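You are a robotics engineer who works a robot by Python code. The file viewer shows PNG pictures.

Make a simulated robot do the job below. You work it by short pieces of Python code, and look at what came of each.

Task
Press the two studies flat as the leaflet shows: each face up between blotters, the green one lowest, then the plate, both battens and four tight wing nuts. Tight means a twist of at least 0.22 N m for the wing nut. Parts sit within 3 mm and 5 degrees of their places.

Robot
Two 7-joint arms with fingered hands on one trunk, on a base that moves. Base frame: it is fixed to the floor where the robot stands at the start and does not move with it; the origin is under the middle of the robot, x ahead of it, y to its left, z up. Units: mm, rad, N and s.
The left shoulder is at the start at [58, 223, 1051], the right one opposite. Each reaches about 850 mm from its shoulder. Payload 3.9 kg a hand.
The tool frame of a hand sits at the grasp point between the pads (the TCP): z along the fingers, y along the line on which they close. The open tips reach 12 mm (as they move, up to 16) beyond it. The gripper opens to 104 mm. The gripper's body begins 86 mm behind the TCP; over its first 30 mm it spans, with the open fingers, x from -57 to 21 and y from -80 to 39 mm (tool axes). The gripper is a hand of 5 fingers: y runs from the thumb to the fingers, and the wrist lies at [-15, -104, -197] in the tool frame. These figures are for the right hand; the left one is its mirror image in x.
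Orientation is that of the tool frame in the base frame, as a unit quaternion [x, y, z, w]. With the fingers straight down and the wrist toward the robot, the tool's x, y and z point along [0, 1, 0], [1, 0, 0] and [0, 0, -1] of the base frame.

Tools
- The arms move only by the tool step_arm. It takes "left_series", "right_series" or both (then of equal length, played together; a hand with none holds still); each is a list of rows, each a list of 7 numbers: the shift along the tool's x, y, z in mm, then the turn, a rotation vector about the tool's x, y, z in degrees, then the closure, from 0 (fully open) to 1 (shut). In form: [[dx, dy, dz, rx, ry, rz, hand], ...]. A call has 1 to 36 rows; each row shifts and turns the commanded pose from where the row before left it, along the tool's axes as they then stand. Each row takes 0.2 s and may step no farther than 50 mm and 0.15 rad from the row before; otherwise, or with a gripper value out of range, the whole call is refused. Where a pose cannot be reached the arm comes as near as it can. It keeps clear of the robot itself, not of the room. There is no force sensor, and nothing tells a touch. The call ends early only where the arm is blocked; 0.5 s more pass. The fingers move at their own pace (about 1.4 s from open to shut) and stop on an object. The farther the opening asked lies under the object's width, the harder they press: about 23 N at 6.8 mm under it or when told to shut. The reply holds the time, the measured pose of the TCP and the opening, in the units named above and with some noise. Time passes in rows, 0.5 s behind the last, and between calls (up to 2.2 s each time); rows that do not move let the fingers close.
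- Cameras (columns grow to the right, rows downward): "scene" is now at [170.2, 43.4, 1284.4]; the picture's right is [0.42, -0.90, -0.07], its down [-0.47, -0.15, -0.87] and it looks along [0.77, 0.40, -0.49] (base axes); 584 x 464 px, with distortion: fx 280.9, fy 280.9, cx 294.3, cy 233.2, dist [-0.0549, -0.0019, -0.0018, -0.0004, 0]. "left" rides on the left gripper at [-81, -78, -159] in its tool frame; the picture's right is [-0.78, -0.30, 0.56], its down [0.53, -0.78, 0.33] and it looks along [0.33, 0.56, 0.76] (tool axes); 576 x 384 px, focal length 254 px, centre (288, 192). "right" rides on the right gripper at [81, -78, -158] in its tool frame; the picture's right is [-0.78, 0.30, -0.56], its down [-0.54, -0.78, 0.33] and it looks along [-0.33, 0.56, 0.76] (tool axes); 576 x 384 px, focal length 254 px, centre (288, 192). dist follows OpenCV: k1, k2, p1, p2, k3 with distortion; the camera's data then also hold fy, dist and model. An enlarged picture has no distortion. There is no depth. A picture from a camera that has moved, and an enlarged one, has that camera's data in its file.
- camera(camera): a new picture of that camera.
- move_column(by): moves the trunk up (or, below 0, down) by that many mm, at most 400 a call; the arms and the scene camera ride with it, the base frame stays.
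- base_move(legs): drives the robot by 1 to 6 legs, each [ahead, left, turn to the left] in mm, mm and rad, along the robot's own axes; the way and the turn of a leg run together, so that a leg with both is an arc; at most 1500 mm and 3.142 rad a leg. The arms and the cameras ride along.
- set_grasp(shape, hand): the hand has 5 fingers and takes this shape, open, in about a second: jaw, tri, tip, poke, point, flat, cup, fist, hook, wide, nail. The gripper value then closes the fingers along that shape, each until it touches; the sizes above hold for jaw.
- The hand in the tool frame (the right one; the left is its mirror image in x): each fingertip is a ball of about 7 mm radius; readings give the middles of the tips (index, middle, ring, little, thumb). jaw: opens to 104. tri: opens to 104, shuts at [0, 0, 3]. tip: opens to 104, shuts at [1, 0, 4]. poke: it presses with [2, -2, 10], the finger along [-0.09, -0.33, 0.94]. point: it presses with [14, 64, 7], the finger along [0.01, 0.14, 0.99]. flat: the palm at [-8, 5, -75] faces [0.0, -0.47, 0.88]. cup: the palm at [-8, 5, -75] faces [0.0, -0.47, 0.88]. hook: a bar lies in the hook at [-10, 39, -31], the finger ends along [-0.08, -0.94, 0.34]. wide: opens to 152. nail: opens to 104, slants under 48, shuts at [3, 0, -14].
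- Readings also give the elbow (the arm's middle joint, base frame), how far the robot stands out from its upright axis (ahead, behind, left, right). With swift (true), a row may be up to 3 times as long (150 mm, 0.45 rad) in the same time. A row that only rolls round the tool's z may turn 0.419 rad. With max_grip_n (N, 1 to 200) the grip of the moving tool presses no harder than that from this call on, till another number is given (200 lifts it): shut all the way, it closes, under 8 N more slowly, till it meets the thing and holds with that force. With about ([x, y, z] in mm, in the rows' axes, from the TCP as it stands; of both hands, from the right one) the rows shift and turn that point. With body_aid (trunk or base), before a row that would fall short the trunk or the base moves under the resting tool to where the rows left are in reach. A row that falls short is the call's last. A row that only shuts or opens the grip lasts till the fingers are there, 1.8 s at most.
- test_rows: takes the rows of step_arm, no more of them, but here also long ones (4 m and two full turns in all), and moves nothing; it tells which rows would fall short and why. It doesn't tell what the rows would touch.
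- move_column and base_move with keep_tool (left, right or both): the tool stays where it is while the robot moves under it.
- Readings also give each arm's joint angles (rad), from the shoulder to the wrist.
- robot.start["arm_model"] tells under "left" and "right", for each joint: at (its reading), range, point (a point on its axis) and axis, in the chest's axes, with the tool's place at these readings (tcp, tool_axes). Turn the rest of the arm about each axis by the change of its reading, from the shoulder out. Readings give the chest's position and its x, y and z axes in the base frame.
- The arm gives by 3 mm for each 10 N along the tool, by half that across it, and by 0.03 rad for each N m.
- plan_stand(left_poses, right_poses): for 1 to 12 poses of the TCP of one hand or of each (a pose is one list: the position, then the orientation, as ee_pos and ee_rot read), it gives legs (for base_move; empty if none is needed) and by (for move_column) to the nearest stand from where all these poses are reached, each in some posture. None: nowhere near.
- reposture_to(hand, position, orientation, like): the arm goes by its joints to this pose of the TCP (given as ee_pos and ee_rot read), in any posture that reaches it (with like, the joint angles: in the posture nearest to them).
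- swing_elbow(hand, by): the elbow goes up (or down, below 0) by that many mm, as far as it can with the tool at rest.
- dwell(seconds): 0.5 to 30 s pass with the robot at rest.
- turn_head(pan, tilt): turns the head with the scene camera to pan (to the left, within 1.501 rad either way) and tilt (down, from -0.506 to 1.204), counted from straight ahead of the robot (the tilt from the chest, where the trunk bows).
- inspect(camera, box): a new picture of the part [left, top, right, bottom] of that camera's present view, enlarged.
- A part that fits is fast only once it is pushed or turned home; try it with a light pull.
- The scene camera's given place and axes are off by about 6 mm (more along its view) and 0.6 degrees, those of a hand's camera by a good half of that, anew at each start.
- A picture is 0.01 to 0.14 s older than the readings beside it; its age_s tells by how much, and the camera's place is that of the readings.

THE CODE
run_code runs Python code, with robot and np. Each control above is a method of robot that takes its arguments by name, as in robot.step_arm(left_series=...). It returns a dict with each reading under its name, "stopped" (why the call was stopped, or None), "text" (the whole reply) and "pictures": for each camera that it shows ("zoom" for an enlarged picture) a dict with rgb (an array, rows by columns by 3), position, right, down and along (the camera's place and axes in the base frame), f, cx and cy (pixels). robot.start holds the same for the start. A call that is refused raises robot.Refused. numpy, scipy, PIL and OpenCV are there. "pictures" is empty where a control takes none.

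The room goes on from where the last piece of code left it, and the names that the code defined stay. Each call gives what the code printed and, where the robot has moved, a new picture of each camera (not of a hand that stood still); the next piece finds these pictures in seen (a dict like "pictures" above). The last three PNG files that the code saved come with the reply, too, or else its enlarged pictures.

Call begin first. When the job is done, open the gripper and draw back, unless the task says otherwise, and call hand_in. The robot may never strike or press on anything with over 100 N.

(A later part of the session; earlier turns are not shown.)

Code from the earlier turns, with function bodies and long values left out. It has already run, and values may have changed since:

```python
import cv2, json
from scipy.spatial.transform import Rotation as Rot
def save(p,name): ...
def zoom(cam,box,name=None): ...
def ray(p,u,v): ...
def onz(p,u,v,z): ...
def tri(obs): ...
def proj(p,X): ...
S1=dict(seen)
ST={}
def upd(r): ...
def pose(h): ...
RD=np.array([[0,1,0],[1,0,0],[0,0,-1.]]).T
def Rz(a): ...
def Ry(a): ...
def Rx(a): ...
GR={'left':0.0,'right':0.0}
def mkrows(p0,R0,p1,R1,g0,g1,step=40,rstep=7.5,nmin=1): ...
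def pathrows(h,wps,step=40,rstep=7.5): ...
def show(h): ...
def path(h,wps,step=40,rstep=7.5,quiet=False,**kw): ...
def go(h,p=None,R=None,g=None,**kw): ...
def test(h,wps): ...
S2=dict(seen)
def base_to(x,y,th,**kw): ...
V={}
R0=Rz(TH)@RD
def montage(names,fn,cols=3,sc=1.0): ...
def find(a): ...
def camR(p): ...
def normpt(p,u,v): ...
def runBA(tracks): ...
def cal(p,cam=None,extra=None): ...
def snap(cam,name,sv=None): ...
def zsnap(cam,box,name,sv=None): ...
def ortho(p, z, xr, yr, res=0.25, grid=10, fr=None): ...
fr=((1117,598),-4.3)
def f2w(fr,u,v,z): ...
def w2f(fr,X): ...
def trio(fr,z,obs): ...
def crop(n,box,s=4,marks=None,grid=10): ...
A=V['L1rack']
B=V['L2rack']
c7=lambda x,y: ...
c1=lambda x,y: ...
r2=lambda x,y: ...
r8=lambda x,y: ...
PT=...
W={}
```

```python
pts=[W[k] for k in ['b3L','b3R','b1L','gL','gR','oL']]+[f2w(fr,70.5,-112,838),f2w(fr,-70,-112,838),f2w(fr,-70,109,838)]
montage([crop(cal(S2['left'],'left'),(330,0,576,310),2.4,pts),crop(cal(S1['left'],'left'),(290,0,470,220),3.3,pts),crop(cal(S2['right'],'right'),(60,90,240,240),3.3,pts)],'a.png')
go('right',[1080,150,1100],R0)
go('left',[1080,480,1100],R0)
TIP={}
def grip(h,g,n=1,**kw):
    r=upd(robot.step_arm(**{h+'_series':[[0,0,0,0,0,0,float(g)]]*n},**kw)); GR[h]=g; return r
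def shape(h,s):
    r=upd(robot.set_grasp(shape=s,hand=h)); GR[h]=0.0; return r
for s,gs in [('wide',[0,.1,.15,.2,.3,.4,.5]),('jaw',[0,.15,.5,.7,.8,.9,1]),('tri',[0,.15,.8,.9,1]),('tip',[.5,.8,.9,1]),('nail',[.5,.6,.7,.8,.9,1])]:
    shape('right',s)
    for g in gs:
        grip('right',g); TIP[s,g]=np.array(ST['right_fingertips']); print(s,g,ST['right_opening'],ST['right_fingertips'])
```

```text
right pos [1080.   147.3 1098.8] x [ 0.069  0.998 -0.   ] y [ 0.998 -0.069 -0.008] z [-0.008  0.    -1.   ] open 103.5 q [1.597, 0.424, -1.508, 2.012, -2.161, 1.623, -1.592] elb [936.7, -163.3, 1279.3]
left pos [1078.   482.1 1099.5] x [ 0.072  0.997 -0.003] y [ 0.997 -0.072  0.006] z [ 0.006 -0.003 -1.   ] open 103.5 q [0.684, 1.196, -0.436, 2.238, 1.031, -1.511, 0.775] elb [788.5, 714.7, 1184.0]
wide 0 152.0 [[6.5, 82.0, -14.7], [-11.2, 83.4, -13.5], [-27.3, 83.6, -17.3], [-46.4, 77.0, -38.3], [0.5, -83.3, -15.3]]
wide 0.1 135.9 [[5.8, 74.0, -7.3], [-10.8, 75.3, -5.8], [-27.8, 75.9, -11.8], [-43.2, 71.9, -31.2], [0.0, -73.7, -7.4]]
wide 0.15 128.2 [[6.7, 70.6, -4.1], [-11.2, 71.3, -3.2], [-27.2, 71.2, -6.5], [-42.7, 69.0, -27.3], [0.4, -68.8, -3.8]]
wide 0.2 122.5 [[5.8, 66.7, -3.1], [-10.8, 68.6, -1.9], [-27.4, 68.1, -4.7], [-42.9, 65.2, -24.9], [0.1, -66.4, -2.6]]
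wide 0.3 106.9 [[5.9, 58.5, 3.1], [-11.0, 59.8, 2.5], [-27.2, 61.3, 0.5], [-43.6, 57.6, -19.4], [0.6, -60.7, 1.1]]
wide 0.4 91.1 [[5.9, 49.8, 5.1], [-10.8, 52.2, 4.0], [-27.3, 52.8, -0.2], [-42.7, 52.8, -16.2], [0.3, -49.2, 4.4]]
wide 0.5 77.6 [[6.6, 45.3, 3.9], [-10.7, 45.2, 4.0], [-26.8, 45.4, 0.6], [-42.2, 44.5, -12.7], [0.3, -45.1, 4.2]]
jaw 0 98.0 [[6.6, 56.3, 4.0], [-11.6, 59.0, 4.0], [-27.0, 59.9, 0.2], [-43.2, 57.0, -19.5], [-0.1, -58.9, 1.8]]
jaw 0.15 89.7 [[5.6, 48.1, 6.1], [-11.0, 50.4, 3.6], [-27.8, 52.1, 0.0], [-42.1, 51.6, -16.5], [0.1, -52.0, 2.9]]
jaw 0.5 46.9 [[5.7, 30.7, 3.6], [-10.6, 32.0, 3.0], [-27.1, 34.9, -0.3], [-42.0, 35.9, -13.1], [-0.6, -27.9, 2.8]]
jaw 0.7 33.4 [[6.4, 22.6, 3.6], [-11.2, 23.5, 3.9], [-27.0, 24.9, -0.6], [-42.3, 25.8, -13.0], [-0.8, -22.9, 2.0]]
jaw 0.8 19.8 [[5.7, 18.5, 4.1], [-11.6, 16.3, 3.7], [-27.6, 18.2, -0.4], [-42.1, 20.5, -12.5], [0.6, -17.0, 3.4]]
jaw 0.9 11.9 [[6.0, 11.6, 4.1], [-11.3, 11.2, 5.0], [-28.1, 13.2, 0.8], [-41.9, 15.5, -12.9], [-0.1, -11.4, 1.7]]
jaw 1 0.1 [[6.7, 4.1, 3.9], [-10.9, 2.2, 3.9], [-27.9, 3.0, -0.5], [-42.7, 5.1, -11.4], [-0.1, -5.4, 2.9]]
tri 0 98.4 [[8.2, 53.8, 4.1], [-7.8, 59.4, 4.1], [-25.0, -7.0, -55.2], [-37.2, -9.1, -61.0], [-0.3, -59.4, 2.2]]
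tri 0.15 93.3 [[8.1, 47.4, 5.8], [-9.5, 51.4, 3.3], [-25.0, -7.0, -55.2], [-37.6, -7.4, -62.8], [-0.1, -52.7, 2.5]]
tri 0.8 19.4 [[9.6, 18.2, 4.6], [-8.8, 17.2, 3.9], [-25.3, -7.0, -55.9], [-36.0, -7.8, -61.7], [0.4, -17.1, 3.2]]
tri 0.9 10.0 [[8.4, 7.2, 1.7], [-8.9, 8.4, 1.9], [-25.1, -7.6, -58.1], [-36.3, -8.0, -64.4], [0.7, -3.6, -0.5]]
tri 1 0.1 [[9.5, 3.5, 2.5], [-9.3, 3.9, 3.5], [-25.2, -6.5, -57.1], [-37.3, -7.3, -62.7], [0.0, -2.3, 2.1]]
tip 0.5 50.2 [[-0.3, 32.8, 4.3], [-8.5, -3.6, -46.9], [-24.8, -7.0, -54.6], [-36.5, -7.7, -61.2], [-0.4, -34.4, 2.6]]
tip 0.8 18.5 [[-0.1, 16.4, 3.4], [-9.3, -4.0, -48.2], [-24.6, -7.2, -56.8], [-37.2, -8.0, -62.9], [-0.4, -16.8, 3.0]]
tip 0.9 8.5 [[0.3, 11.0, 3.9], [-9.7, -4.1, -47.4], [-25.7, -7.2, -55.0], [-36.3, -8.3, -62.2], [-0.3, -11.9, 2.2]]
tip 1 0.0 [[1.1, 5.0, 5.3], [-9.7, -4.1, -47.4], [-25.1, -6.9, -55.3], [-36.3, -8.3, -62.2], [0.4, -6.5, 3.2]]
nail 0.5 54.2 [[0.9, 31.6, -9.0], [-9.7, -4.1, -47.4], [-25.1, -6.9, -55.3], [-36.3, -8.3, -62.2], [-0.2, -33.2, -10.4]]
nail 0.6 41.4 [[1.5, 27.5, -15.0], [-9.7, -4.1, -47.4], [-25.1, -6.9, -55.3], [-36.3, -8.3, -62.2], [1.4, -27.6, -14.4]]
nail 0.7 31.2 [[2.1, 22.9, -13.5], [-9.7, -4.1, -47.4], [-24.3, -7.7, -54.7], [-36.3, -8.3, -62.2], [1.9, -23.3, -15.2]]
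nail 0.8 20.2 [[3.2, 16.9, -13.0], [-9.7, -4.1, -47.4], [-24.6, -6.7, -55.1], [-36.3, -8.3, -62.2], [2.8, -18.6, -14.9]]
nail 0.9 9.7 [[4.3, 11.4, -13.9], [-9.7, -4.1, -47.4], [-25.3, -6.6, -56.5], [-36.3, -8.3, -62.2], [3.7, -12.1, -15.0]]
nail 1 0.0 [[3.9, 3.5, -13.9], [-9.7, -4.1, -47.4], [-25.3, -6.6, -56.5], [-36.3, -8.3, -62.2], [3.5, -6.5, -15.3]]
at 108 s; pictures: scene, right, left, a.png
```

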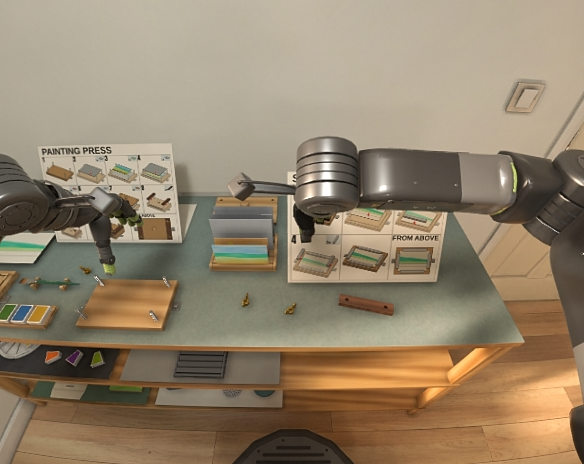

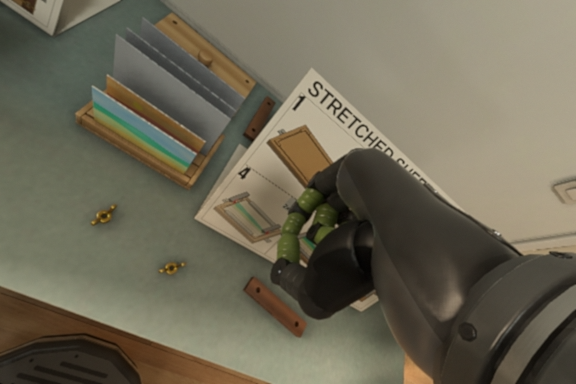

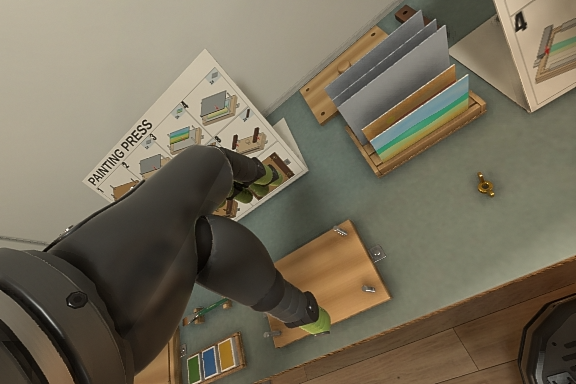

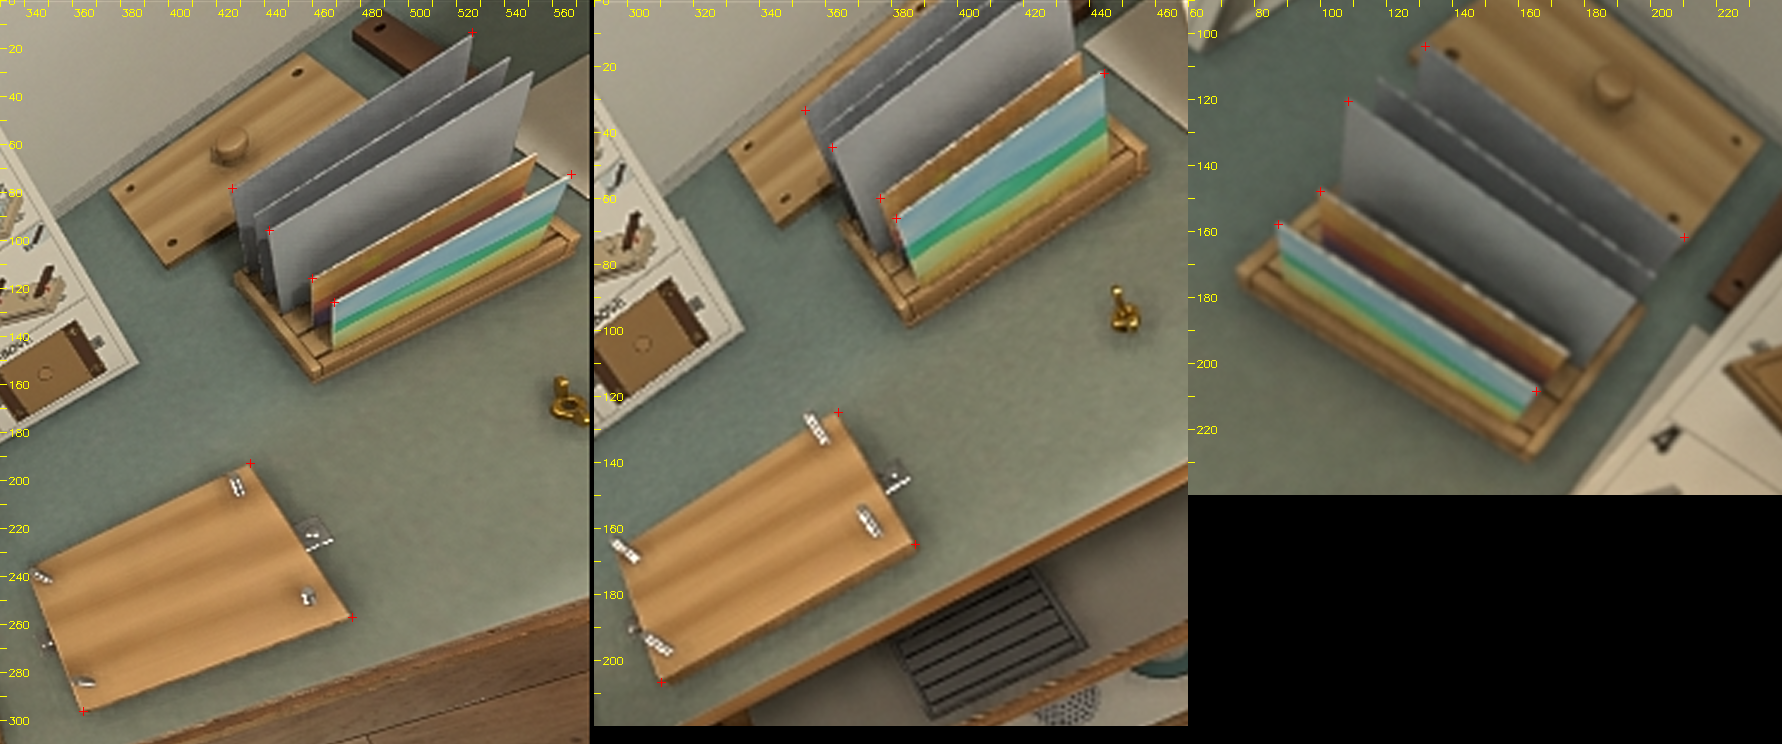

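```python
AM=robot.start['arm_model']
def fk(h,q,full=False):
    m=AM[h];R=np.eye(3);t=np.zeros(3);pts=[]
    for i in range(7):
        a=np.array(m['axis'][i]);a=a/np.linalg.norm(a);p=np.array(m['point'][i])
        pts.append(R@p+t)
        Ri=Rot.from_rotvec(a*(q[i]-m['at'][i])).as_matrix()
        t=R@(p-Ri@p)+t;R=R@Ri
    T=np.array(m['tool_axes']).T;u,s,vt=np.linalg.svd(T)
    return (R@np.array(m['tcp'])+t,R@(u@vt),pts) if full else (R@np.array(m['tcp'])+t,R@(u@vt))
def chest(): return np.array(ST['chest position']),np.array(ST['chest axes']).T
for h in('left','right'):
    c,C=chest();p,R,pts=fk(h,ST[h+'_joint angles'],True);print(h,c+C@p-pose(h)[0],np.linalg.norm(pts[3]-pts[1]),np.linalg.norm(pts[5]-pts[3]),R.T@(pts[5]-p),R.T@(pts[6]-p))
FR=((1117,598),-4.3); RT=Rz(-4.3)
def T(u,v,z): return f2w(FR,u,v,z)
def inT(X): return w2f(FR,X)
def tpose(h):
    p,R=pose(h);return inT(p),RT.T@R
def show(h):
    p,R=tpose(h); print(h,'T',p.round(1),'x',R[:,0],'y',R[:,1],'z',R[:,2],'open',ST[h+'_opening'],'q',np.round(ST[h+'_joint angles'],2),'elb',inT(ST[h+'_elbow']).round())
def stand(u,v,dth=0,**kw):
    P=T(u,v,0); r=base_to(P[0],P[1],np.radians(-4.3+dth),**kw); print('T stand',inT([*ST['robot x, y, heading'][:2],0]).round(1)); return r
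print(inT([*ST['robot x, y, heading'][:2],0]))
shape('right','wide')
go('left',T(-40,-80,1180),R0); go('right',T(-40,-480,1180),R0)
stand(-430,-190)
show('left');show('right')
```

```text
left [-1.182 -1.414  1.714] 328.1864458177489 303.09634415395533 [  15.037 -104.365 -197.216] [  14.989  -71.27  -153.238]
right [-0.258 -0.66   0.643] 328.21369221038606 303.0581042735695 [ -15.023 -104.41  -197.249] [ -14.962  -71.297 -153.285]
[-437.784 -431.439    0.   ]
left T [ -39.6  -81.3 1179.7] x [-0.  1. -0.] y [ 1.     0.    -0.003] z [-0.003 -0.    -1.   ] open 103.5 q [ 0.87  1.25 -0.34  2.15  1.25 -1.65  0.65] elb [-334.   98. 1214.]
right T [ -42.5 -480.3 1180.9] x [ 0.003  1.    -0.001] y [ 1.    -0.003  0.004] z [ 0.004 -0.001 -1.   ] open 151.9 q [ 1.74  0.5  -1.36  2.14 -1.95  1.76 -1.58] elb [-135. -793. 1320.]
base [673.8, 439.0, -0.068] chest [641.9, 443.8, 1269.2]
T stand [-430.  -191.8    0. ]
left T [ -36.   163.5 1178. ] x [-0.009  1.     0.003] y [ 1.     0.009 -0.003] z [-0.003  0.003 -1.   ] open 103.5 q [ 0.86  1.25 -0.34  2.15  1.25 -1.65  0.65] elb [-333.  342. 1214.]
right T [ -35.8 -235.6 1178.2] x [-0.002  1.    -0.001] y [1.    0.002 0.001] z [ 0.001 -0.001 -1.   ] open 151.9 q [ 1.74  0.5  -1.36  2.14 -1.95  1.76 -1.58] elb [-127. -554. 1325.]
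at 113 s; pictures: scene, right, left
```

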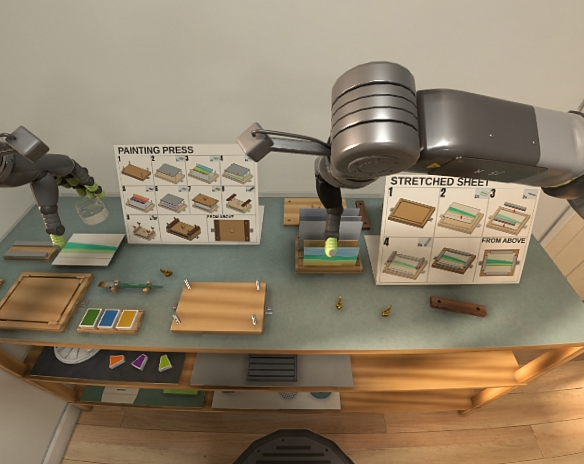

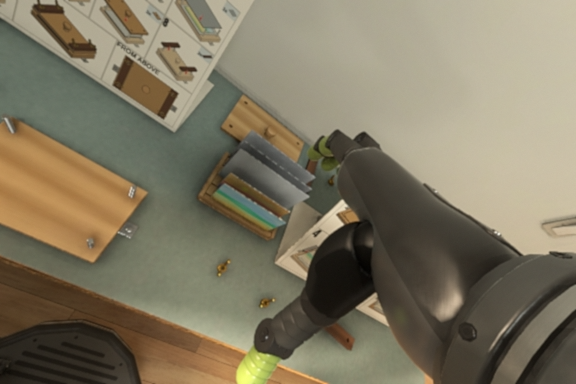

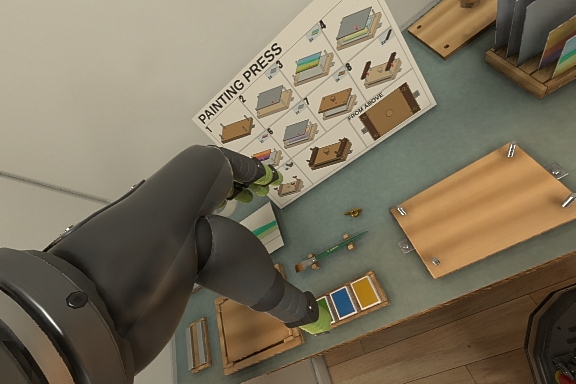

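```python
LO=np.array(AM['left']['range'])[:,0];HI=np.array(AM['left']['range'])[:,1]
def jac(h,q):
    m=AM[h];R=np.eye(3);t=np.zeros(3);pts=[];axs=[]
    for i in range(7):
        a=np.array(m['axis'][i]);a=a/np.linalg.norm(a);p=np.array(m['point'][i])
        pts.append(R@p+t);axs.append(R@a)
        th=q[i]-m['at'][i];K=np.array([[0,-a[2],a[1]],[a[2],0,-a[0]],[-a[1],a[0],0]])
        Ri=np.eye(3)+np.sin(th)*K+(1-np.cos(th))*K@K
        t=R@(p-Ri@p)+t;R=R@Ri
    P=R@np.array(m['tcp'])+t;Rt=R@TAX[h]
    axs=np.array(axs);J=np.r_[np.cross(axs,P-np.array(pts)).T,axs.T]
    return P,Rt,J,pts
TAX={h:fk(h,AM[h]['at'])[1] for h in AM}
def ik(h,p,R,q0=None,ch=None,iters=60,center=0.15):
    c,C=ch if ch is not None else chest()
    pc=C.T@(np.array(p)-c);Rc=C.T@R
    q=np.array(ST[h+'_joint angles'] if q0 is None else q0,float);mid=(LO+HI)/2;hw=(HI-LO)/2
    Wt=np.array([1/300]*3+[1]*3)
    for it in range(iters):
        P,Rt,J,pts=jac(h,q);e=np.r_[pc-P,Rot.from_matrix(Rc@Rt.T).as_rotvec()]*Wt;J=J*Wt[:,None]
        Jp=J.T@np.linalg.inv(J@J.T+1e-4*np.eye(6));s=(q-mid)/hw
        dq=Jp@e+(np.eye(7)-Jp@J)@(-center*s**5*(it<iters-8))
        n=np.abs(dq).max()
        if n>0.3:dq*=0.3/n
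        q=np.clip(q+dq,LO+.01,HI-.01)
        if n<1e-3:break
    P,Rt,J,pts=jac(h,q);err=np.linalg.norm(pc-P)+300*np.linalg.norm(Rot.from_matrix(Rc@Rt.T).as_rotvec())
    return q,err,float(np.minimum(q-LO,HI-q).min()),[c+C@x for x in pts]
CP={'left':np.array([-81,-78,-159.]),'right':np.array([81,-78,-158.])}
def orth(M): u,s,vt=np.linalg.svd(M);return u@vt
CR={'left':orth(np.array([[-.78,-.30,.56],[.53,-.78,.33],[.33,.56,.76]]).T),'right':orth(np.array([[-.78,.30,-.56],[-.54,-.78,.33],[-.33,.56,.76]]).T)}
def lookposes(h,cpos,target,px=None):
    if px is None: px=(370,150) if h=='left' else (206,150)
    d=np.array([(px[0]-288)/254.3,(px[1]-192)/254.3,1]);d=CR[h]@(d/np.linalg.norm(d))
    w=np.array(target,float)-cpos;w/=np.linalg.norm(w)
    ax=np.cross(d,w);Rb=Rot.from_rotvec(ax/np.linalg.norm(ax)*np.arccos(d@w)).as_matrix();out=[]
    for a in range(0,360,15):
        R=Rot.from_rotvec(w*np.radians(a)).as_matrix()@Rb;p=cpos-R@CP[h]
        q,err,mg,pts=ik(h,p,R)
        if err<2: out.append((a,p,R,q,mg,pts))
    return out
def plook(o):
    for i,(a,p,R,q,mg,pts) in enumerate(o): print(i,'tcp',inT(p).round(),'z',(RT.T@R[:,2]).round(2),'y',(RT.T@R[:,1]).round(2),'mg %.2f'%mg,'q',q.round(1),'wr',inT(pts[5]).round(),'el',inT(pts[3]).round())
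go('right',T(-20,-230,1020),R0,0.15)
o=lookposes('left',T(-20,60,1080),T(-20,-230,1050));plook(o)
```

```text
right T [ -22.4 -228.1 1021.7] x [-0.002  1.     0.   ] y [1.    0.002 0.   ] z [ 0.  0. -1.] open 129.8 q [ 1.47  0.48 -1.64  2.12 -2.35  1.58 -1.48] elb [-124. -550. 1237.]
0 tcp [  65. -113. 1053.] z [ 0.09 -0.77 -0.63] y [-0.13 -0.64  0.76] mg 0.57 q [ 0.7  0.4 -0.3  1.3  2.  -1.4 -1.5] wr [  75.  105. 1099.] el [-220.  143. 1039.]
1 tcp [  64. -116. 1075.] z [ 0.23 -0.78 -0.59] y [-0.34 -0.63  0.7 ] mg 0.58 q [ 0.7  0.4 -0.3  1.3  2.  -1.4 -1.6] wr [  68.  103. 1123.] el [-221.  148. 1041.]
2 tcp [  58. -118. 1096.] z [ 0.35 -0.78 -0.51] y [-0.52 -0.62  0.59] mg 0.59 q [ 0.7  0.4 -0.3  1.4  2.  -1.4 -1.8] wr [  55.  101. 1144.] el [-225.  154. 1040.]
3 tcp [  47. -120. 1115.] z [ 0.45 -0.8  -0.4 ] y [-0.67 -0.6   0.43] mg 0.59 q [ 0.6  0.4 -0.3  1.5  2.  -1.4 -2. ] wr [  37.   99. 1162.] el [-233.  159. 1037.]
4 tcp [  31. -121. 1130.] z [ 0.52 -0.81 -0.28] y [-0.78 -0.58  0.24] mg 0.59 q [ 0.6  0.4 -0.2  1.7  2.  -1.4 -2.2] wr [  15.   98. 1173.] el [-244.  163. 1030.]
5 tcp [  11. -122. 1141.] z [ 0.55 -0.82 -0.14] y [-0.83 -0.56  0.03] mg 0.58 q [ 0.5  0.4 -0.2  1.8  1.9 -1.4 -2.4] wr [ -10.   97. 1179.] el [-259.  164. 1020.]
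6 tcp [ -10. -123. 1146.] z [ 0.55 -0.84  0.01] y [-0.82 -0.54 -0.19] mg 0.64 q [ 1.2  1.  -1.4  1.9 -0.3  0.8 -0.1] wr [ -35.   97. 1179.] el [-254.  304. 1203.]
7 tcp [ -33. -123. 1146.] z [ 0.5  -0.85  0.14] y [-0.76 -0.52 -0.39] mg 0.14 q [ 2.   0.9 -2.4  2.  -2.7 -0.8  2. ] wr [ -59.   98. 1172.] el [-229.  287. 1336.]
8 tcp [ -54. -122. 1140.] z [ 0.43 -0.86  0.27] y [-0.65 -0.5  -0.58] mg 0.26 q [ 0.7  1.  -0.8  2.   2.4 -0.9  2.7] wr [ -80.   99. 1159.] el [-302.  303. 1132.]
9 tcp [ -73. -121. 1128.] z [ 0.32 -0.88  0.36] y [-0.49 -0.48 -0.73] mg 0.44 q [ 0.4  0.9 -0.6  2.1  2.3 -0.9  2.6] wr [ -97.  101. 1141.] el [-328.  291. 1094.]
10 tcp [ -88. -119. 1112.] z [ 0.19 -0.88  0.43] y [-0.3  -0.47 -0.83] mg 0.45 q [ 0.2  0.8 -0.4  2.1  2.1 -1.   2.3] wr [-109.  103. 1119.] el [-354.  270. 1055.]
11 tcp [ -99. -117. 1093.] z [ 0.05 -0.89  0.46] y [-0.09 -0.47 -0.88] mg 0.47 q [ 0.1  0.7 -0.3  2.   2.  -1.1  2.1] wr [-115.  106. 1095.] el [-375.  246. 1027.]
12 tcp [-105. -115. 1071.] z [-0.09 -0.88  0.46] y [ 0.13 -0.47 -0.88] mg 0.52 q [ 0.1  0.7 -0.3  2.   2.  -1.2  1.8] wr [-115.  108. 1070.] el [-385.  232. 1013.]
13 tcp [-104. -113. 1049.] z [-0.23 -0.88  0.41] y [ 0.34 -0.47 -0.81] mg 0.60 q [ 0.1  0.6 -0.3  1.9  1.9 -1.2  1.4] wr [-108.  111. 1046.] el [-388.  217. 1001.]
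14 tcp [ -98. -111. 1028.] z [-0.35 -0.87  0.34] y [ 0.52 -0.48 -0.7 ] mg 0.70 q [ 0.1  0.6 -0.3  1.8  1.9 -1.2  1.1] wr [ -95.  113. 1025.] el [-382.  204.  994.]
15 tcp [ -87. -109. 1009.] z [-0.45 -0.86  0.23] y [ 0.67 -0.5  -0.54] mg 0.75 q [ 0.1  0.5 -0.3  1.7  1.9 -1.3  0.8] wr [ -77.  115. 1008.] el [-369.  192.  989.]
16 tcp [ -71. -107.  994.] z [-0.52 -0.85  0.11] y [ 0.78 -0.52 -0.35] mg 0.72 q [ 0.2  0.5 -0.3  1.6  1.9 -1.3  0.5] wr [-55. 116. 996.] el [-351.  180.  987.]
17 tcp [ -51. -106.  983.] z [-0.55 -0.83 -0.04] y [ 0.83 -0.54 -0.14] mg 0.69 q [ 0.3  0.4 -0.3  1.5  1.9 -1.3  0.2] wr [-30. 116. 990.] el [-329.  169.  988.]
18 tcp [ -30. -106.  978.] z [-0.55 -0.82 -0.18] y [ 0.82 -0.56  0.07] mg 0.66 q [ 0.3  0.4 -0.3  1.4  1.9 -1.3 -0.1] wr [ -5. 116. 991.] el [-305.  159.  992.]
19 tcp [  -7. -106.  978.] z [-0.5  -0.8  -0.32] y [ 0.76 -0.59  0.28] mg 0.63 q [ 0.4  0.4 -0.3  1.3  1.9 -1.4 -0.4] wr [ 19. 116. 998.] el [-282.  151. 1000.]
20 tcp [  14. -106.  984.] z [-0.43 -0.79 -0.44] y [ 0.65 -0.6   0.47] mg 0.61 q [ 0.5  0.4 -0.3  1.2  1.9 -1.4 -0.6] wr [  40.  114. 1010.] el [-262.  144. 1009.]
21 tcp [  33. -107.  996.] z [-0.32 -0.78 -0.54] y [ 0.49 -0.62  0.61] mg 0.59 q [ 0.6  0.4 -0.3  1.2  1.9 -1.4 -0.8] wr [  57.  113. 1028.] el [-244.  140. 1019.]
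22 tcp [  48. -109. 1012.] z [-0.19 -0.78 -0.6 ] y [ 0.3  -0.63  0.72] mg 0.58 q [ 0.6  0.3 -0.3  1.2  2.  -1.4 -1.1] wr [  69.  110. 1050.] el [-232.  139. 1028.]
23 tcp [  59. -111. 1031.] z [-0.05 -0.77 -0.63] y [ 0.09 -0.64  0.77] mg 0.57 q [ 0.6  0.3 -0.3  1.2  2.  -1.4 -1.3] wr [  75.  108. 1074.] el [-224.  140. 1035.]
at 114 s; pictures: scene, right
```

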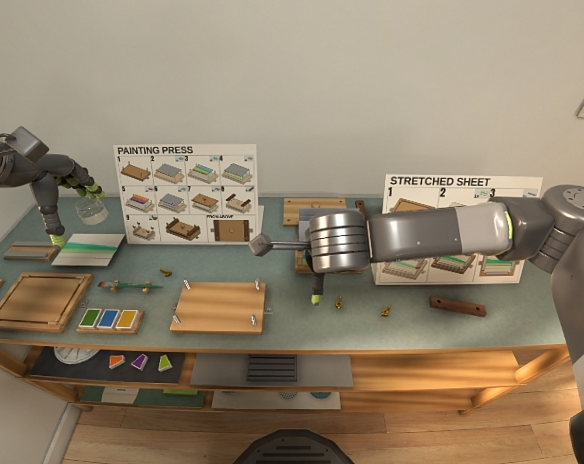

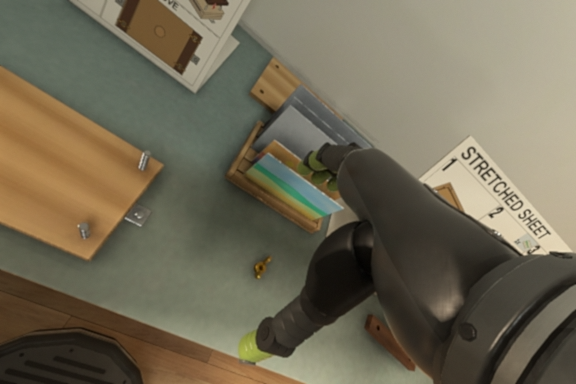

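```python
a,p,R,q,mg,pts=o[21]
go('left',p+RT@np.array([0,40,10]),R)
ims=[]
def sideview(h,cam,name=None,xr=(-110,110),zr=(-130,30),res=0.4,x0=0):
    # view of hand h rectified on its own y-z plane
    P0,R=pose(h); c=cal(robot.camera(camera=cam)['pictures'][cam],cam)
    uv=np.array([proj(c,P0+R@np.array([x0,y,z])) for y in xr for z in zr]); l,t=np.clip(uv.min(0),0,None);r,b=np.minimum(uv.max(0),c['rgb'].shape[1::-1])
    p=cal(zoom(cam,[l,t,r,b]),cam)
    ys=np.arange(xr[0],xr[1],res);zs=np.arange(zr[0],zr[1],res);Y,Z=np.meshgrid(ys,zs)
    P=np.stack([np.full(Y.size,float(x0)),Y.ravel(),Z.ravel()],1)@R.T+P0
    uv=proj(p,P).astype(np.float32);im=cv2.remap(p['rgb'],uv[:,0].reshape(Y.shape),uv[:,1].reshape(Y.shape),cv2.INTER_CUBIC)
    ov=im.copy()
    for y in range(xr[0],xr[1],10): cv2.line(ov,(int((y-xr[0])/res),0),(int((y-xr[0])/res),2000),(255,255,255) if y else (255,0,0),1)
    for z in range(zr[0],zr[1],10): cv2.line(ov,(0,int((z-zr[0])/res)),(2000,int((z-zr[0])/res)),(255,255,255) if z else (255,0,0),1)
    im=cv2.addWeighted(im,.8,ov,.2,0)
    for f in ST[h+'_fingertips']: cv2.circle(im,(int((f[1]-xr[0])/res),int((f[2]-zr[0])/res)),int(7/res),(255,0,255),1)
    return im
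for s,g in [('wide',.15),('wide',.4),('jaw',.87),('jaw',1),('tri',.87),('tip',.87)]:
    if ST['right_shape']!=s: shape('right',s)
    grip('right',g); upd(robot.dwell(seconds=0.6)); ims.append(sideview('right','left')); print(s,g,ST['right_opening'])
montage(ims,'a.png',cols=3)
```

```text
left T [  31.7  -68.5 1004.9] x [ 0.811  0.064 -0.581] y [ 0.489 -0.62   0.614] z [-0.321 -0.782 -0.534] open 103.5 q [ 0.58  0.45 -0.34  1.18  2.06 -1.44 -0.86] elb [-247.  169. 1033.]
wide 0.15 129.6
wide 0.4 91.4
jaw 0.87 14.3
jaw 1 0.1
tri 0.87 13.2
tip 0.87 13.9
at 134 s; pictures: scene, right, left, a.png
```

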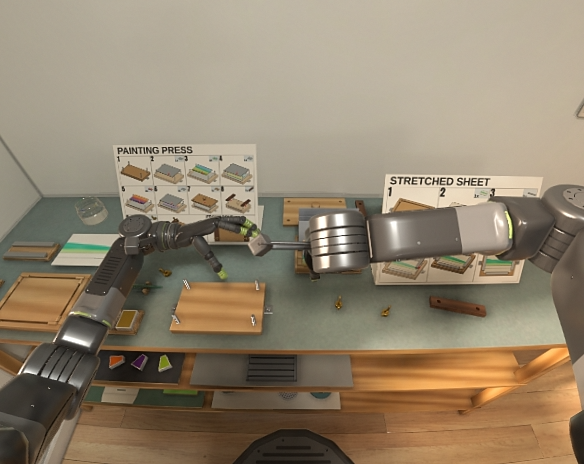

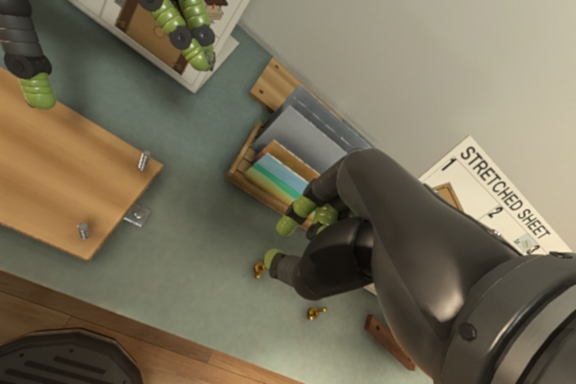

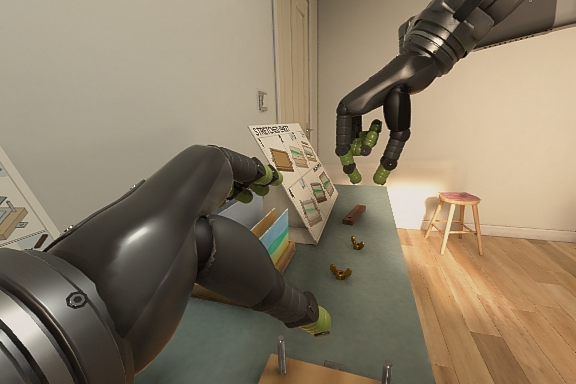

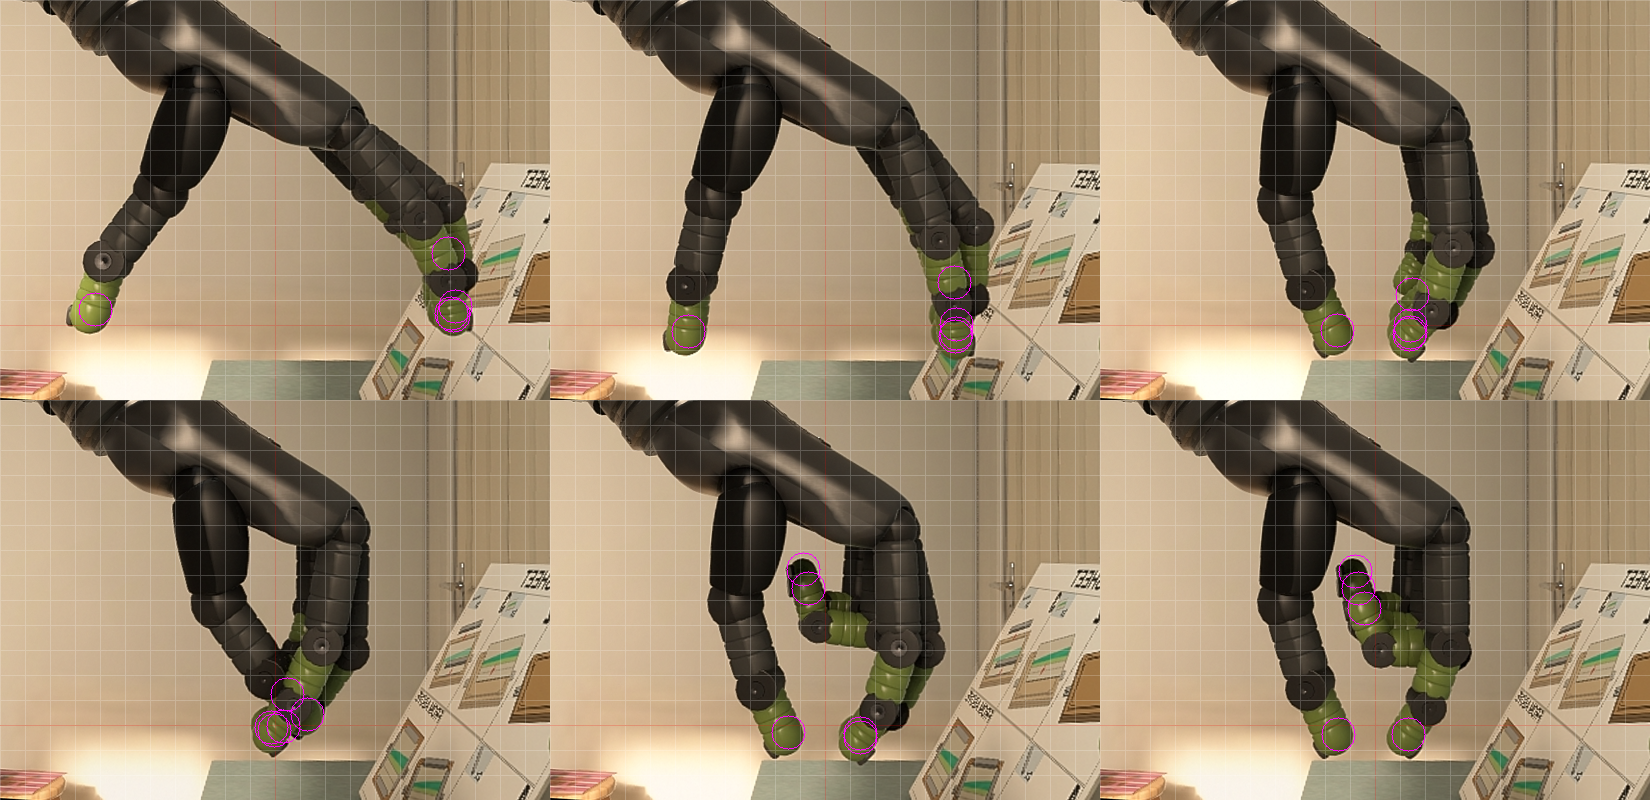

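```python
def RR(M): return RT@M@RD
def simpath(h,wps,q0=None,p0=None,R0_=None,pr=True):
    p,R=pose(h) if p0 is None else (p0,R0_);q=np.array(ST[h+'_joint angles']) if q0 is None else q0
    for p1,R1 in wps:
        dv=Rot.from_matrix(R.T@R1).as_rotvec();n=max(1,int(np.linalg.norm(dv)/.15),int(np.linalg.norm(p1-p)/40));me=0;mm=9
        for i in range(1,n+1):
            q,err,mg,pts=ik(h,p+(p1-p)*i/n,R@Rot.from_rotvec(dv*i/n).as_matrix(),q,iters=20);me=max(me,err);mm=min(mm,mg)
        p,R=p1,R1
        if pr: print(inT(p).round(),'err %.1f mg %.2f'%(me,mm),q.round(2),'wr',inT(pts[5]).round(),'el',inT(pts[3]).round())
    return q
go('left',T(-20,50,1100),R0)
shape('right','wide')
I3=np.eye(3)
wr=[(T(-20,-330,1080),RR(I3)),(T(-20,-330,1100),RR(Ry(-45))),(T(-20,-330,1100),RR(Ry(-90))),(T(40,-200,1100),RR(Ry(-90))),(T(0,-100,1050),RR(Ry(-45))),(T(0,0,950),RR(I3)),(T(0,0,848),RR(I3))]
simpath('right',wr); test('right',wr)
wl=[(T(238,-220,1050),RR(I3)),(T(238,-220,955),RR(I3)),(T(238,-220,1050),RR(I3)),(T(40,-130,1160),RR(I3))]
simpath('left',wl); test('left',wl)
```

```text
left T [ -18.4   50.2 1101. ] x [-0.007  1.    -0.003] y [1.    0.007 0.009] z [ 0.009 -0.002 -1.   ] open 103.5 q [ 0.85  0.93 -0.6   2.28  0.88 -1.73  0.91] elb [-262.  290. 1151.]
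[ -20. -330. 1080.] err 0.0 mg 0.25 [ 1.71  0.83 -1.7   2.26 -2.16  1.42 -1.63] wr [-124. -345. 1277.] el [-187. -641. 1301.]
[ -20. -330. 1100.] err 78.1 mg 0.01 [ 2.12  0.23 -2.56  2.5  -2.85  1.83 -0.45] wr [-226. -319. 1179.] el [-139. -476. 1423.]
[ -20. -330. 1100.] err 435.9 mg 0.01 [ 1.79 -0.39 -2.56  2.17 -2.12  2.    0.61] wr [-276. -204. 1063.] el [-128. -277. 1317.]
[  40. -200. 1100.] err 385.2 mg 0.01 [ 1.72 -0.39 -2.56  1.85 -2.85  2.   -0.28] wr [-209. -151. 1036.] el [-126. -277. 1299.]
[   0. -100. 1050.] err 203.1 mg 0.01 [ 1.88 -0.34 -2.31  1.91 -2.57  1.8  -0.59] wr [-213. -115. 1116.] el [-129. -290. 1348.]
[  0.   0. 950.] err 0.0 mg 0.11 [ 1.51 -0.29 -1.91  1.3  -2.21  1.33 -1.34] wr [-104.  -15. 1147.] el [-115. -302. 1245.]
[  0.   0. 848.] err 0.0 mg 0.08 [ 1.25 -0.32 -1.99  1.1  -2.41  1.22 -1.35] wr [-104.  -15. 1045.] el [-136. -291. 1167.]
right hand would fall short: row 2, 3, 4, 5 (row 2: joint 4, 5 at its end (1 is at the shoulder); short by 8.0 mm and 0.314 rad; another posture of the arm reaches the last pose; with body_aid the robot looks for a place from which the rows are in reach)
right fingertips at the last pose, as now bent (base frame): [[1198.0, 594.0, 859.0], [1194.0, 579.0, 857.0], [1195.0, 561.0, 861.0], [1185.0, 544.0, 877.0], [1037.0, 601.0, 860.0]]
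[ 238. -220. 1050.] err 0.0 mg 0.31 [ 1.47 -0.09 -1.38  0.67  0.89 -1.15  0.83] wr [ 134. -205. 1247.] el [-102.  -15. 1240.]
[ 238. -220.  955.] err 0.0 mg 0.25 [ 1.31 -0.15 -1.39  0.53  0.79 -0.98  0.83] wr [ 134. -205. 1152.] el [-114.  -35. 1192.]
[ 238. -220. 1050.] err 0.0 mg 0.29 [ 1.45 -0.09 -1.34  0.67  0.85 -1.16  0.82] wr [ 134. -205. 1247.] el [-103.  -16. 1235.]
[  40. -130. 1160.] err 0.0 mg 0.47 [ 1.77  0.52 -1.53  1.9   1.15 -1.52  1.38] wr [ -64. -115. 1357.] el [-138.  178. 1330.]
every row is in reach
left fingertips at the last pose, as now bent (base frame): [[1204.0, 456.0, 1156.0], [1206.0, 473.0, 1155.0], [1208.0, 490.0, 1159.0], [1206.0, 505.0, 1178.0], [1087.0, 471.0, 1157.0]]
at 138 s; pictures: scene, right, left
```

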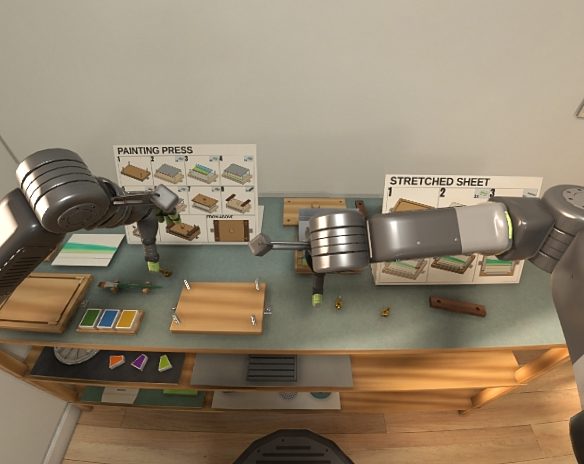

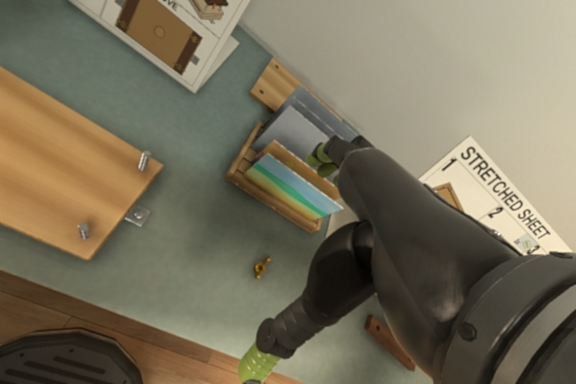

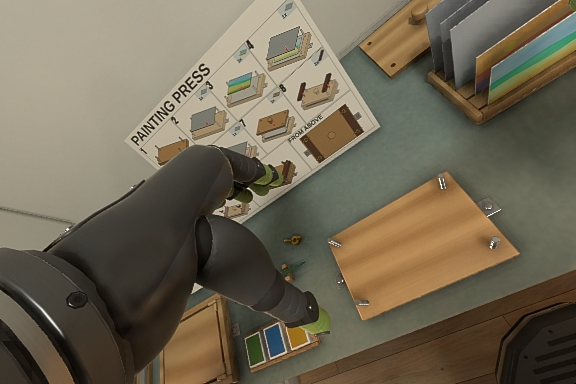

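```python
q=np.array(ST['right_joint angles']);q2=q.copy();q2[4]+=np.pi;q2[5]*=-1;q2[6]+=np.pi
print(q2)
for tilt,pp in[(90,T(60,-170,1130)),(70,T(40,-170,1080)),(55,T(20,-170,1050))]:
    print(tilt)
    wr=[(T(-20,-330,1080),RR(I3)),(pp+RT@np.array([-40,-80,0]),RR(Ry(-tilt))),(pp,RR(Ry(-tilt))),(T(0,0,950),RR(I3)),(T(0,0,848),RR(I3))]
    simpath('right',wr,q0=q2)
    Ra=RR(Ry(90-tilt)); wl=[(pp+RT@np.array([0,65,0])-Ra[:,2]*55,Ra)]
    simpath('left',wl)
```

```text
[ 1.468  0.483 -1.637  2.124  0.788 -1.58   1.665]
90
[ -20. -330. 1080.] err 0.0 mg 0.25 [ 1.61  0.83 -1.59  2.26  0.96 -1.48  1.46] wr [-124. -345. 1277.] el [-186. -642. 1279.]
[  20. -250. 1130.] err 0.0 mg 0.06 [ 0.47  0.48 -1.21  1.99 -1.6  -1.26  1.66] wr [-177. -265. 1026.] el [-279. -550. 1007.]
[  60. -170. 1130.] err 0.0 mg 0.61 [ 0.53  0.21 -1.18  1.73 -1.63 -1.2   1.65] wr [-137. -185. 1026.] el [-250. -464.  995.]
[  0.   0. 950.] err 0.0 mg 0.08 [ 0.81 -0.32 -1.13  1.3   0.02 -1.67  1.16] wr [-104.  -15. 1147.] el [-195. -293. 1067.]
[  0.   0. 848.] err 0.0 mg 0.12 [ 0.8  -0.28 -1.34  1.1   0.09 -1.42  1.34] wr [-104.  -15. 1045.] el [-199. -303. 1057.]
[  60. -105. 1185.] err 0.0 mg 0.30 [ 1.73  0.56 -1.42  1.83  1.15 -1.57  1.24] wr [ -44.  -90. 1382.] el [-143.  190. 1320.]
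70
[ -20. -330. 1080.] err 0.0 mg 0.25 [ 1.61  0.83 -1.59  2.26  0.96 -1.48  1.46] wr [-124. -345. 1277.] el [-186. -642. 1279.]
[  -0. -250. 1080.] err 0.0 mg 0.08 [ 0.48  0.52 -1.3   2.16 -1.23 -1.37  1.45] wr [-221. -265. 1049.] el [-280. -560. 1012.]
[  40. -170. 1080.] err 0.0 mg 0.48 [ 0.46  0.22 -1.17  1.9  -1.27 -1.23  1.37] wr [-181. -185. 1049.] el [-273. -466.  982.]
[  0.   0. 950.] err 0.0 mg 0.08 [ 0.81 -0.32 -1.12  1.3   0.   -1.67  1.15] wr [-104.  -15. 1147.] el [-197. -291. 1065.]
[  0.   0. 848.] err 0.0 mg 0.12 [ 0.79 -0.28 -1.34  1.1   0.08 -1.42  1.34] wr [-104.  -15. 1045.] el [-200. -302. 1056.]
[  59. -105. 1132.] err 0.0 mg 0.29 [ 1.68  0.47 -1.47  1.56  1.41 -1.58  1.07] wr [  28.  -90. 1353.] el [-128.  165. 1306.]
55
[ -20. -330. 1080.] err 0.0 mg 0.25 [ 1.61  0.83 -1.59  2.26  0.96 -1.48  1.46] wr [-124. -345. 1277.] el [-186. -642. 1279.]
[ -20. -250. 1050.] err 0.0 mg 0.08 [ 0.63  0.54 -1.44  2.27 -0.9  -1.58  1.38] wr [-241. -265. 1078.] el [-248. -565. 1036.]
[  20. -170. 1050.] err 0.0 mg 0.37 [ 0.48  0.22 -1.2   2.01 -0.97 -1.38  1.21] wr [-201. -185. 1078.] el [-267. -466.  986.]
[  0.   0. 950.] err 0.0 mg 0.07 [ 0.79 -0.33 -1.1   1.3  -0.02 -1.67  1.13] wr [-104.  -15. 1147.] el [-201. -289. 1062.]
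[  0.   0. 848.] err 0.0 mg 0.11 [ 0.79 -0.29 -1.33  1.1   0.07 -1.42  1.33] wr [-104.  -15. 1045.] el [-201. -302. 1055.]
[  52. -105. 1095.] err 0.0 mg 0.28 [ 1.64  0.39 -1.53  1.33  1.58 -1.63  0.93] wr [  79.  -90. 1316.] el [-117.  140. 1291.]
at 138 s; pictures: none, as the robot has not moved
```

```python
go('right',T(-20,-420,1130),R0)
go('left',T(-20,100,1130),R0)
stand(-730,-190)
def repost(h,p,R,like):
    r=upd(robot.reposture_to(hand=h,position=[float(a) for a in p],orientation=Rot.from_matrix(R).as_quat().tolist(),like=[float(a) for a in like])); show(h); return r
pt=T(-300,-400,1130)
q,err,mg,_=ik('right',pt,RR(Ry(-90)),[0.5,0.5,-1.2,1.9,-1.6,-1.26,1.66]);print(q,err,mg)
repost('right',pt,RR(Ry(-90)),q)
```

```text
right T [ -17.  -423.3 1126.3] x [-0.002  1.     0.   ] y [1.    0.002 0.003] z [ 0.003  0.    -1.   ] open 151.9 q [ 1.65  1.14 -1.46  2.27 -2.02  1.41 -1.99] elb [-265. -702. 1285.]
left T [ -22.6  100.9 1130.9] x [-0.002  1.    -0.004] y [ 1.     0.002 -0.001] z [-0.001 -0.004 -1.   ] open 103.5 q [ 0.84  1.08 -0.47  2.23  1.05 -1.68  0.79] elb [-298.  319. 1176.]
base [379.2, 463.7, -0.082] chest [346.1, 467.8, 1269.1]
T stand [-725.7 -189.2    0. ]
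[ 0.244  0.926 -0.967  2.161 -1.624 -1.203  1.995] 6.922782685713615e-07 0.3526966286162301
Traceback (most recent call last):
  File "code27", line 9, in <module>
    repost('right',pt,RR(Ry(-90)),q)
    ~~~~~~^^^^^^^^^^^^^^^^^^^^^^^^^^
  File "code27", line 6, in repost
    r=upd(robot.reposture_to(hand=h,position=[float(a) for a in p],orientation=Rot.from_matrix(R).as_quat().tolist(),like=[float(a) for a in like])); show(h); return r
          ~~~~~~~~~~~~~~~~~~^^^^^^^^^^^^^^^^^^^^^^^^^^^^^^^^^^^^^^^^^^^^^^^^^^^^^^^^^^^^^^^^^^^^^^^^^^^^^^^^^^^^^^^^^^^^^^^^^^^^^^^^^^^^^^^^^^^^^^^
Refused: it found no way there; nothing moved
at 144 s; pictures: scene, right, left
```

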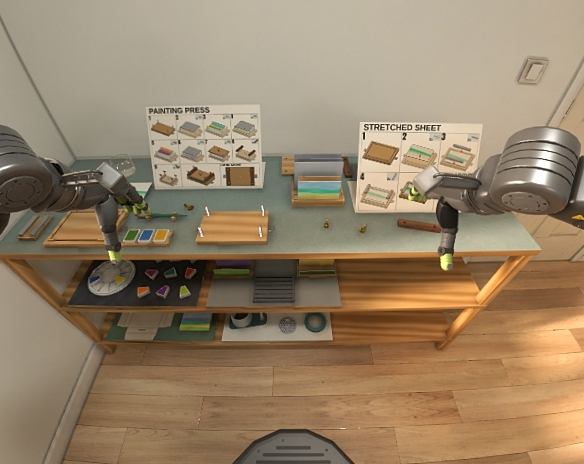

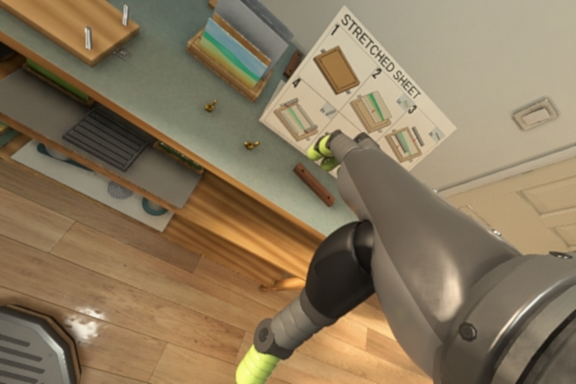

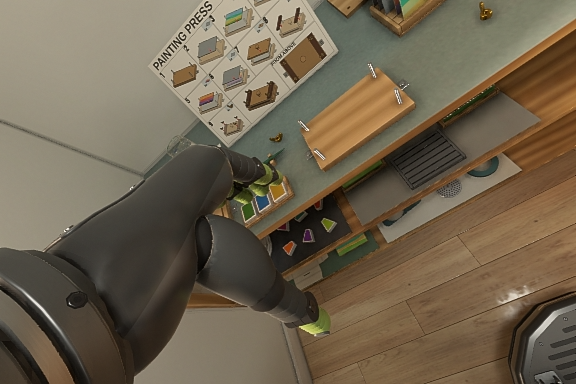

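```python
def fkw(h,q):
    c,C=chest();p,R,pts=fk(h,q,True);return c+C@p,C@R,[c+C@x for x in pts]
q0=np.array(ST['right_joint angles']);q1=q
for s in np.linspace(0,1,7):
    qq=q0+(q1-q0)*s;p,R,pts=fkw('right',qq);print(round(s,2),inT(p).round(),inT(p+R@CP['right']).round(),inT(pts[5]).round(),inT(pts[3]).round())
```

```text
0.0 [-320. -428. 1126.] [-398. -346. 1284.] [-426. -442. 1323.] [-574. -703. 1284.]
0.17 [-320. -307. 1117.] [-358. -349. 1303.] [-415. -435. 1274.] [-564. -698. 1248.]
0.33 [-321. -238. 1152.] [-320. -396. 1264.] [-414. -429. 1222.] [-563. -692. 1209.]
0.5 [-307. -232. 1188.] [-315. -423. 1159.] [-421. -423. 1170.] [-573. -685. 1168.]
0.67 [-288. -269. 1192.] [-356. -391. 1056.] [-437. -419. 1119.] [-594. -679. 1129.]
0.83 [-282. -327. 1167.] [-413. -333. 1024.] [-463. -416. 1070.] [-624. -672. 1095.]
1.0 [-300. -400. 1130.] [-458. -319. 1052.] [-497. -415. 1026.] [-664. -664. 1068.]
at 144 s; pictures: none, as the robot has not moved
```

```python
for s in (0.33,0.67,1.0):
    qq=q0+(q1-q0)*s;p,R,pts=fkw('right',qq);repost('right',p,R,qq)
go('right',T(-330,-500,1130),RR(Ry(-90)))
shape('left','tri'); grip('left',0.88)
stand(-425,-270)
show('left');show('right')
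```

```text
right T [-319.8 -236.7 1150.7] x [ 0.76  -0.049  0.648] y [ 0.645 -0.057 -0.762] z [ 0.074  0.997 -0.012] open 151.9 q [ 1.13  1.07 -1.23  2.24 -1.9   0.58 -0.68] elb [-562. -690. 1200.]
Traceback (most recent call last):
  File "code29", line 3, in <module>
    qq=q0+(q1-q0)*s;p,R,pts=fkw('right',qq);repost('right',p,R,qq)
                                            ~~~~~~^^^^^^^^^^^^^^^^
  File "code27", line 6, in repost
    r=upd(robot.reposture_to(hand=h,position=[float(a) for a in p],orientation=Rot.from_matrix(R).as_quat().tolist(),like=[float(a) for a in like])); show(h); return r
          ~~~~~~~~~~~~~~~~~~^^^^^^^^^^^^^^^^^^^^^^^^^^^^^^^^^^^^^^^^^^^^^^^^^^^^^^^^^^^^^^^^^^^^^^^^^^^^^^^^^^^^^^^^^^^^^^^^^^^^^^^^^^^^^^^^^^^^^^^
Refused: it found no way there; nothing moved
at 146 s; pictures: scene, right
```

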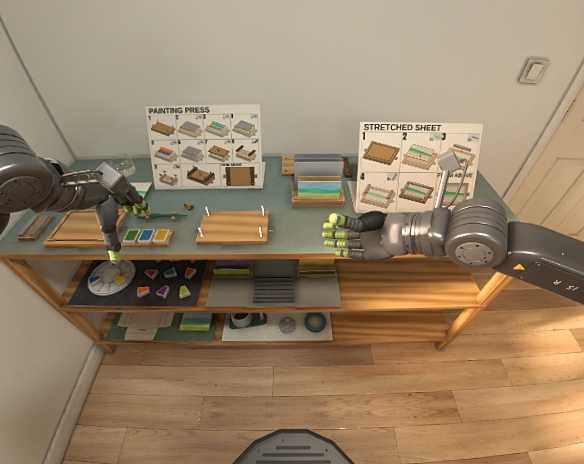

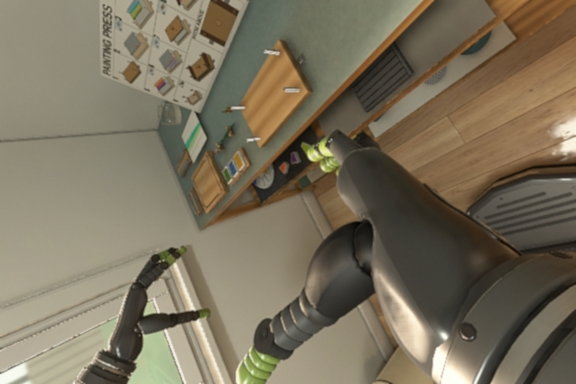

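```python
q0=np.array(ST['right_joint angles'])
wps=[fkw('right',q0+(q1-q0)*s)[:2] for s in np.linspace(0,1,13)[1:]]
rows,g=pathrows('right',wps);print(len(rows))
print(robot.test_rows(right_series=rows[:36])['text'])
```

```text
36
every row is in reach
right fingertips at the last pose, as now bent (base frame): [[773.0, 228.0, 1213.0], [774.0, 211.0, 1214.0], [769.0, 195.0, 1215.0], [746.0, 178.0, 1209.0], [773.0, 222.0, 1047.0]]
at 146 s; pictures: scene
```

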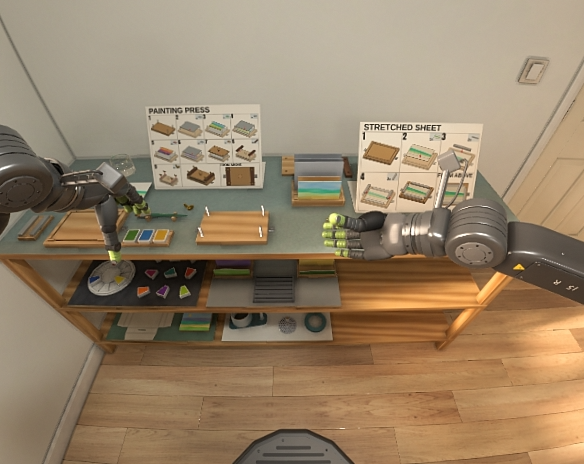

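```python
path('right',wps)
```

```text
right T [-300.4 -402.3 1130.6] x [-0.004  1.    -0.001] y [-0.001  0.001  1.   ] z [1.    0.004 0.001] open 151.9 q [ 0.46  1.   -1.23  2.17 -1.56 -1.36  2.  ] elb [-634. -679. 1096.]
at 153 s; pictures: scene, right
```

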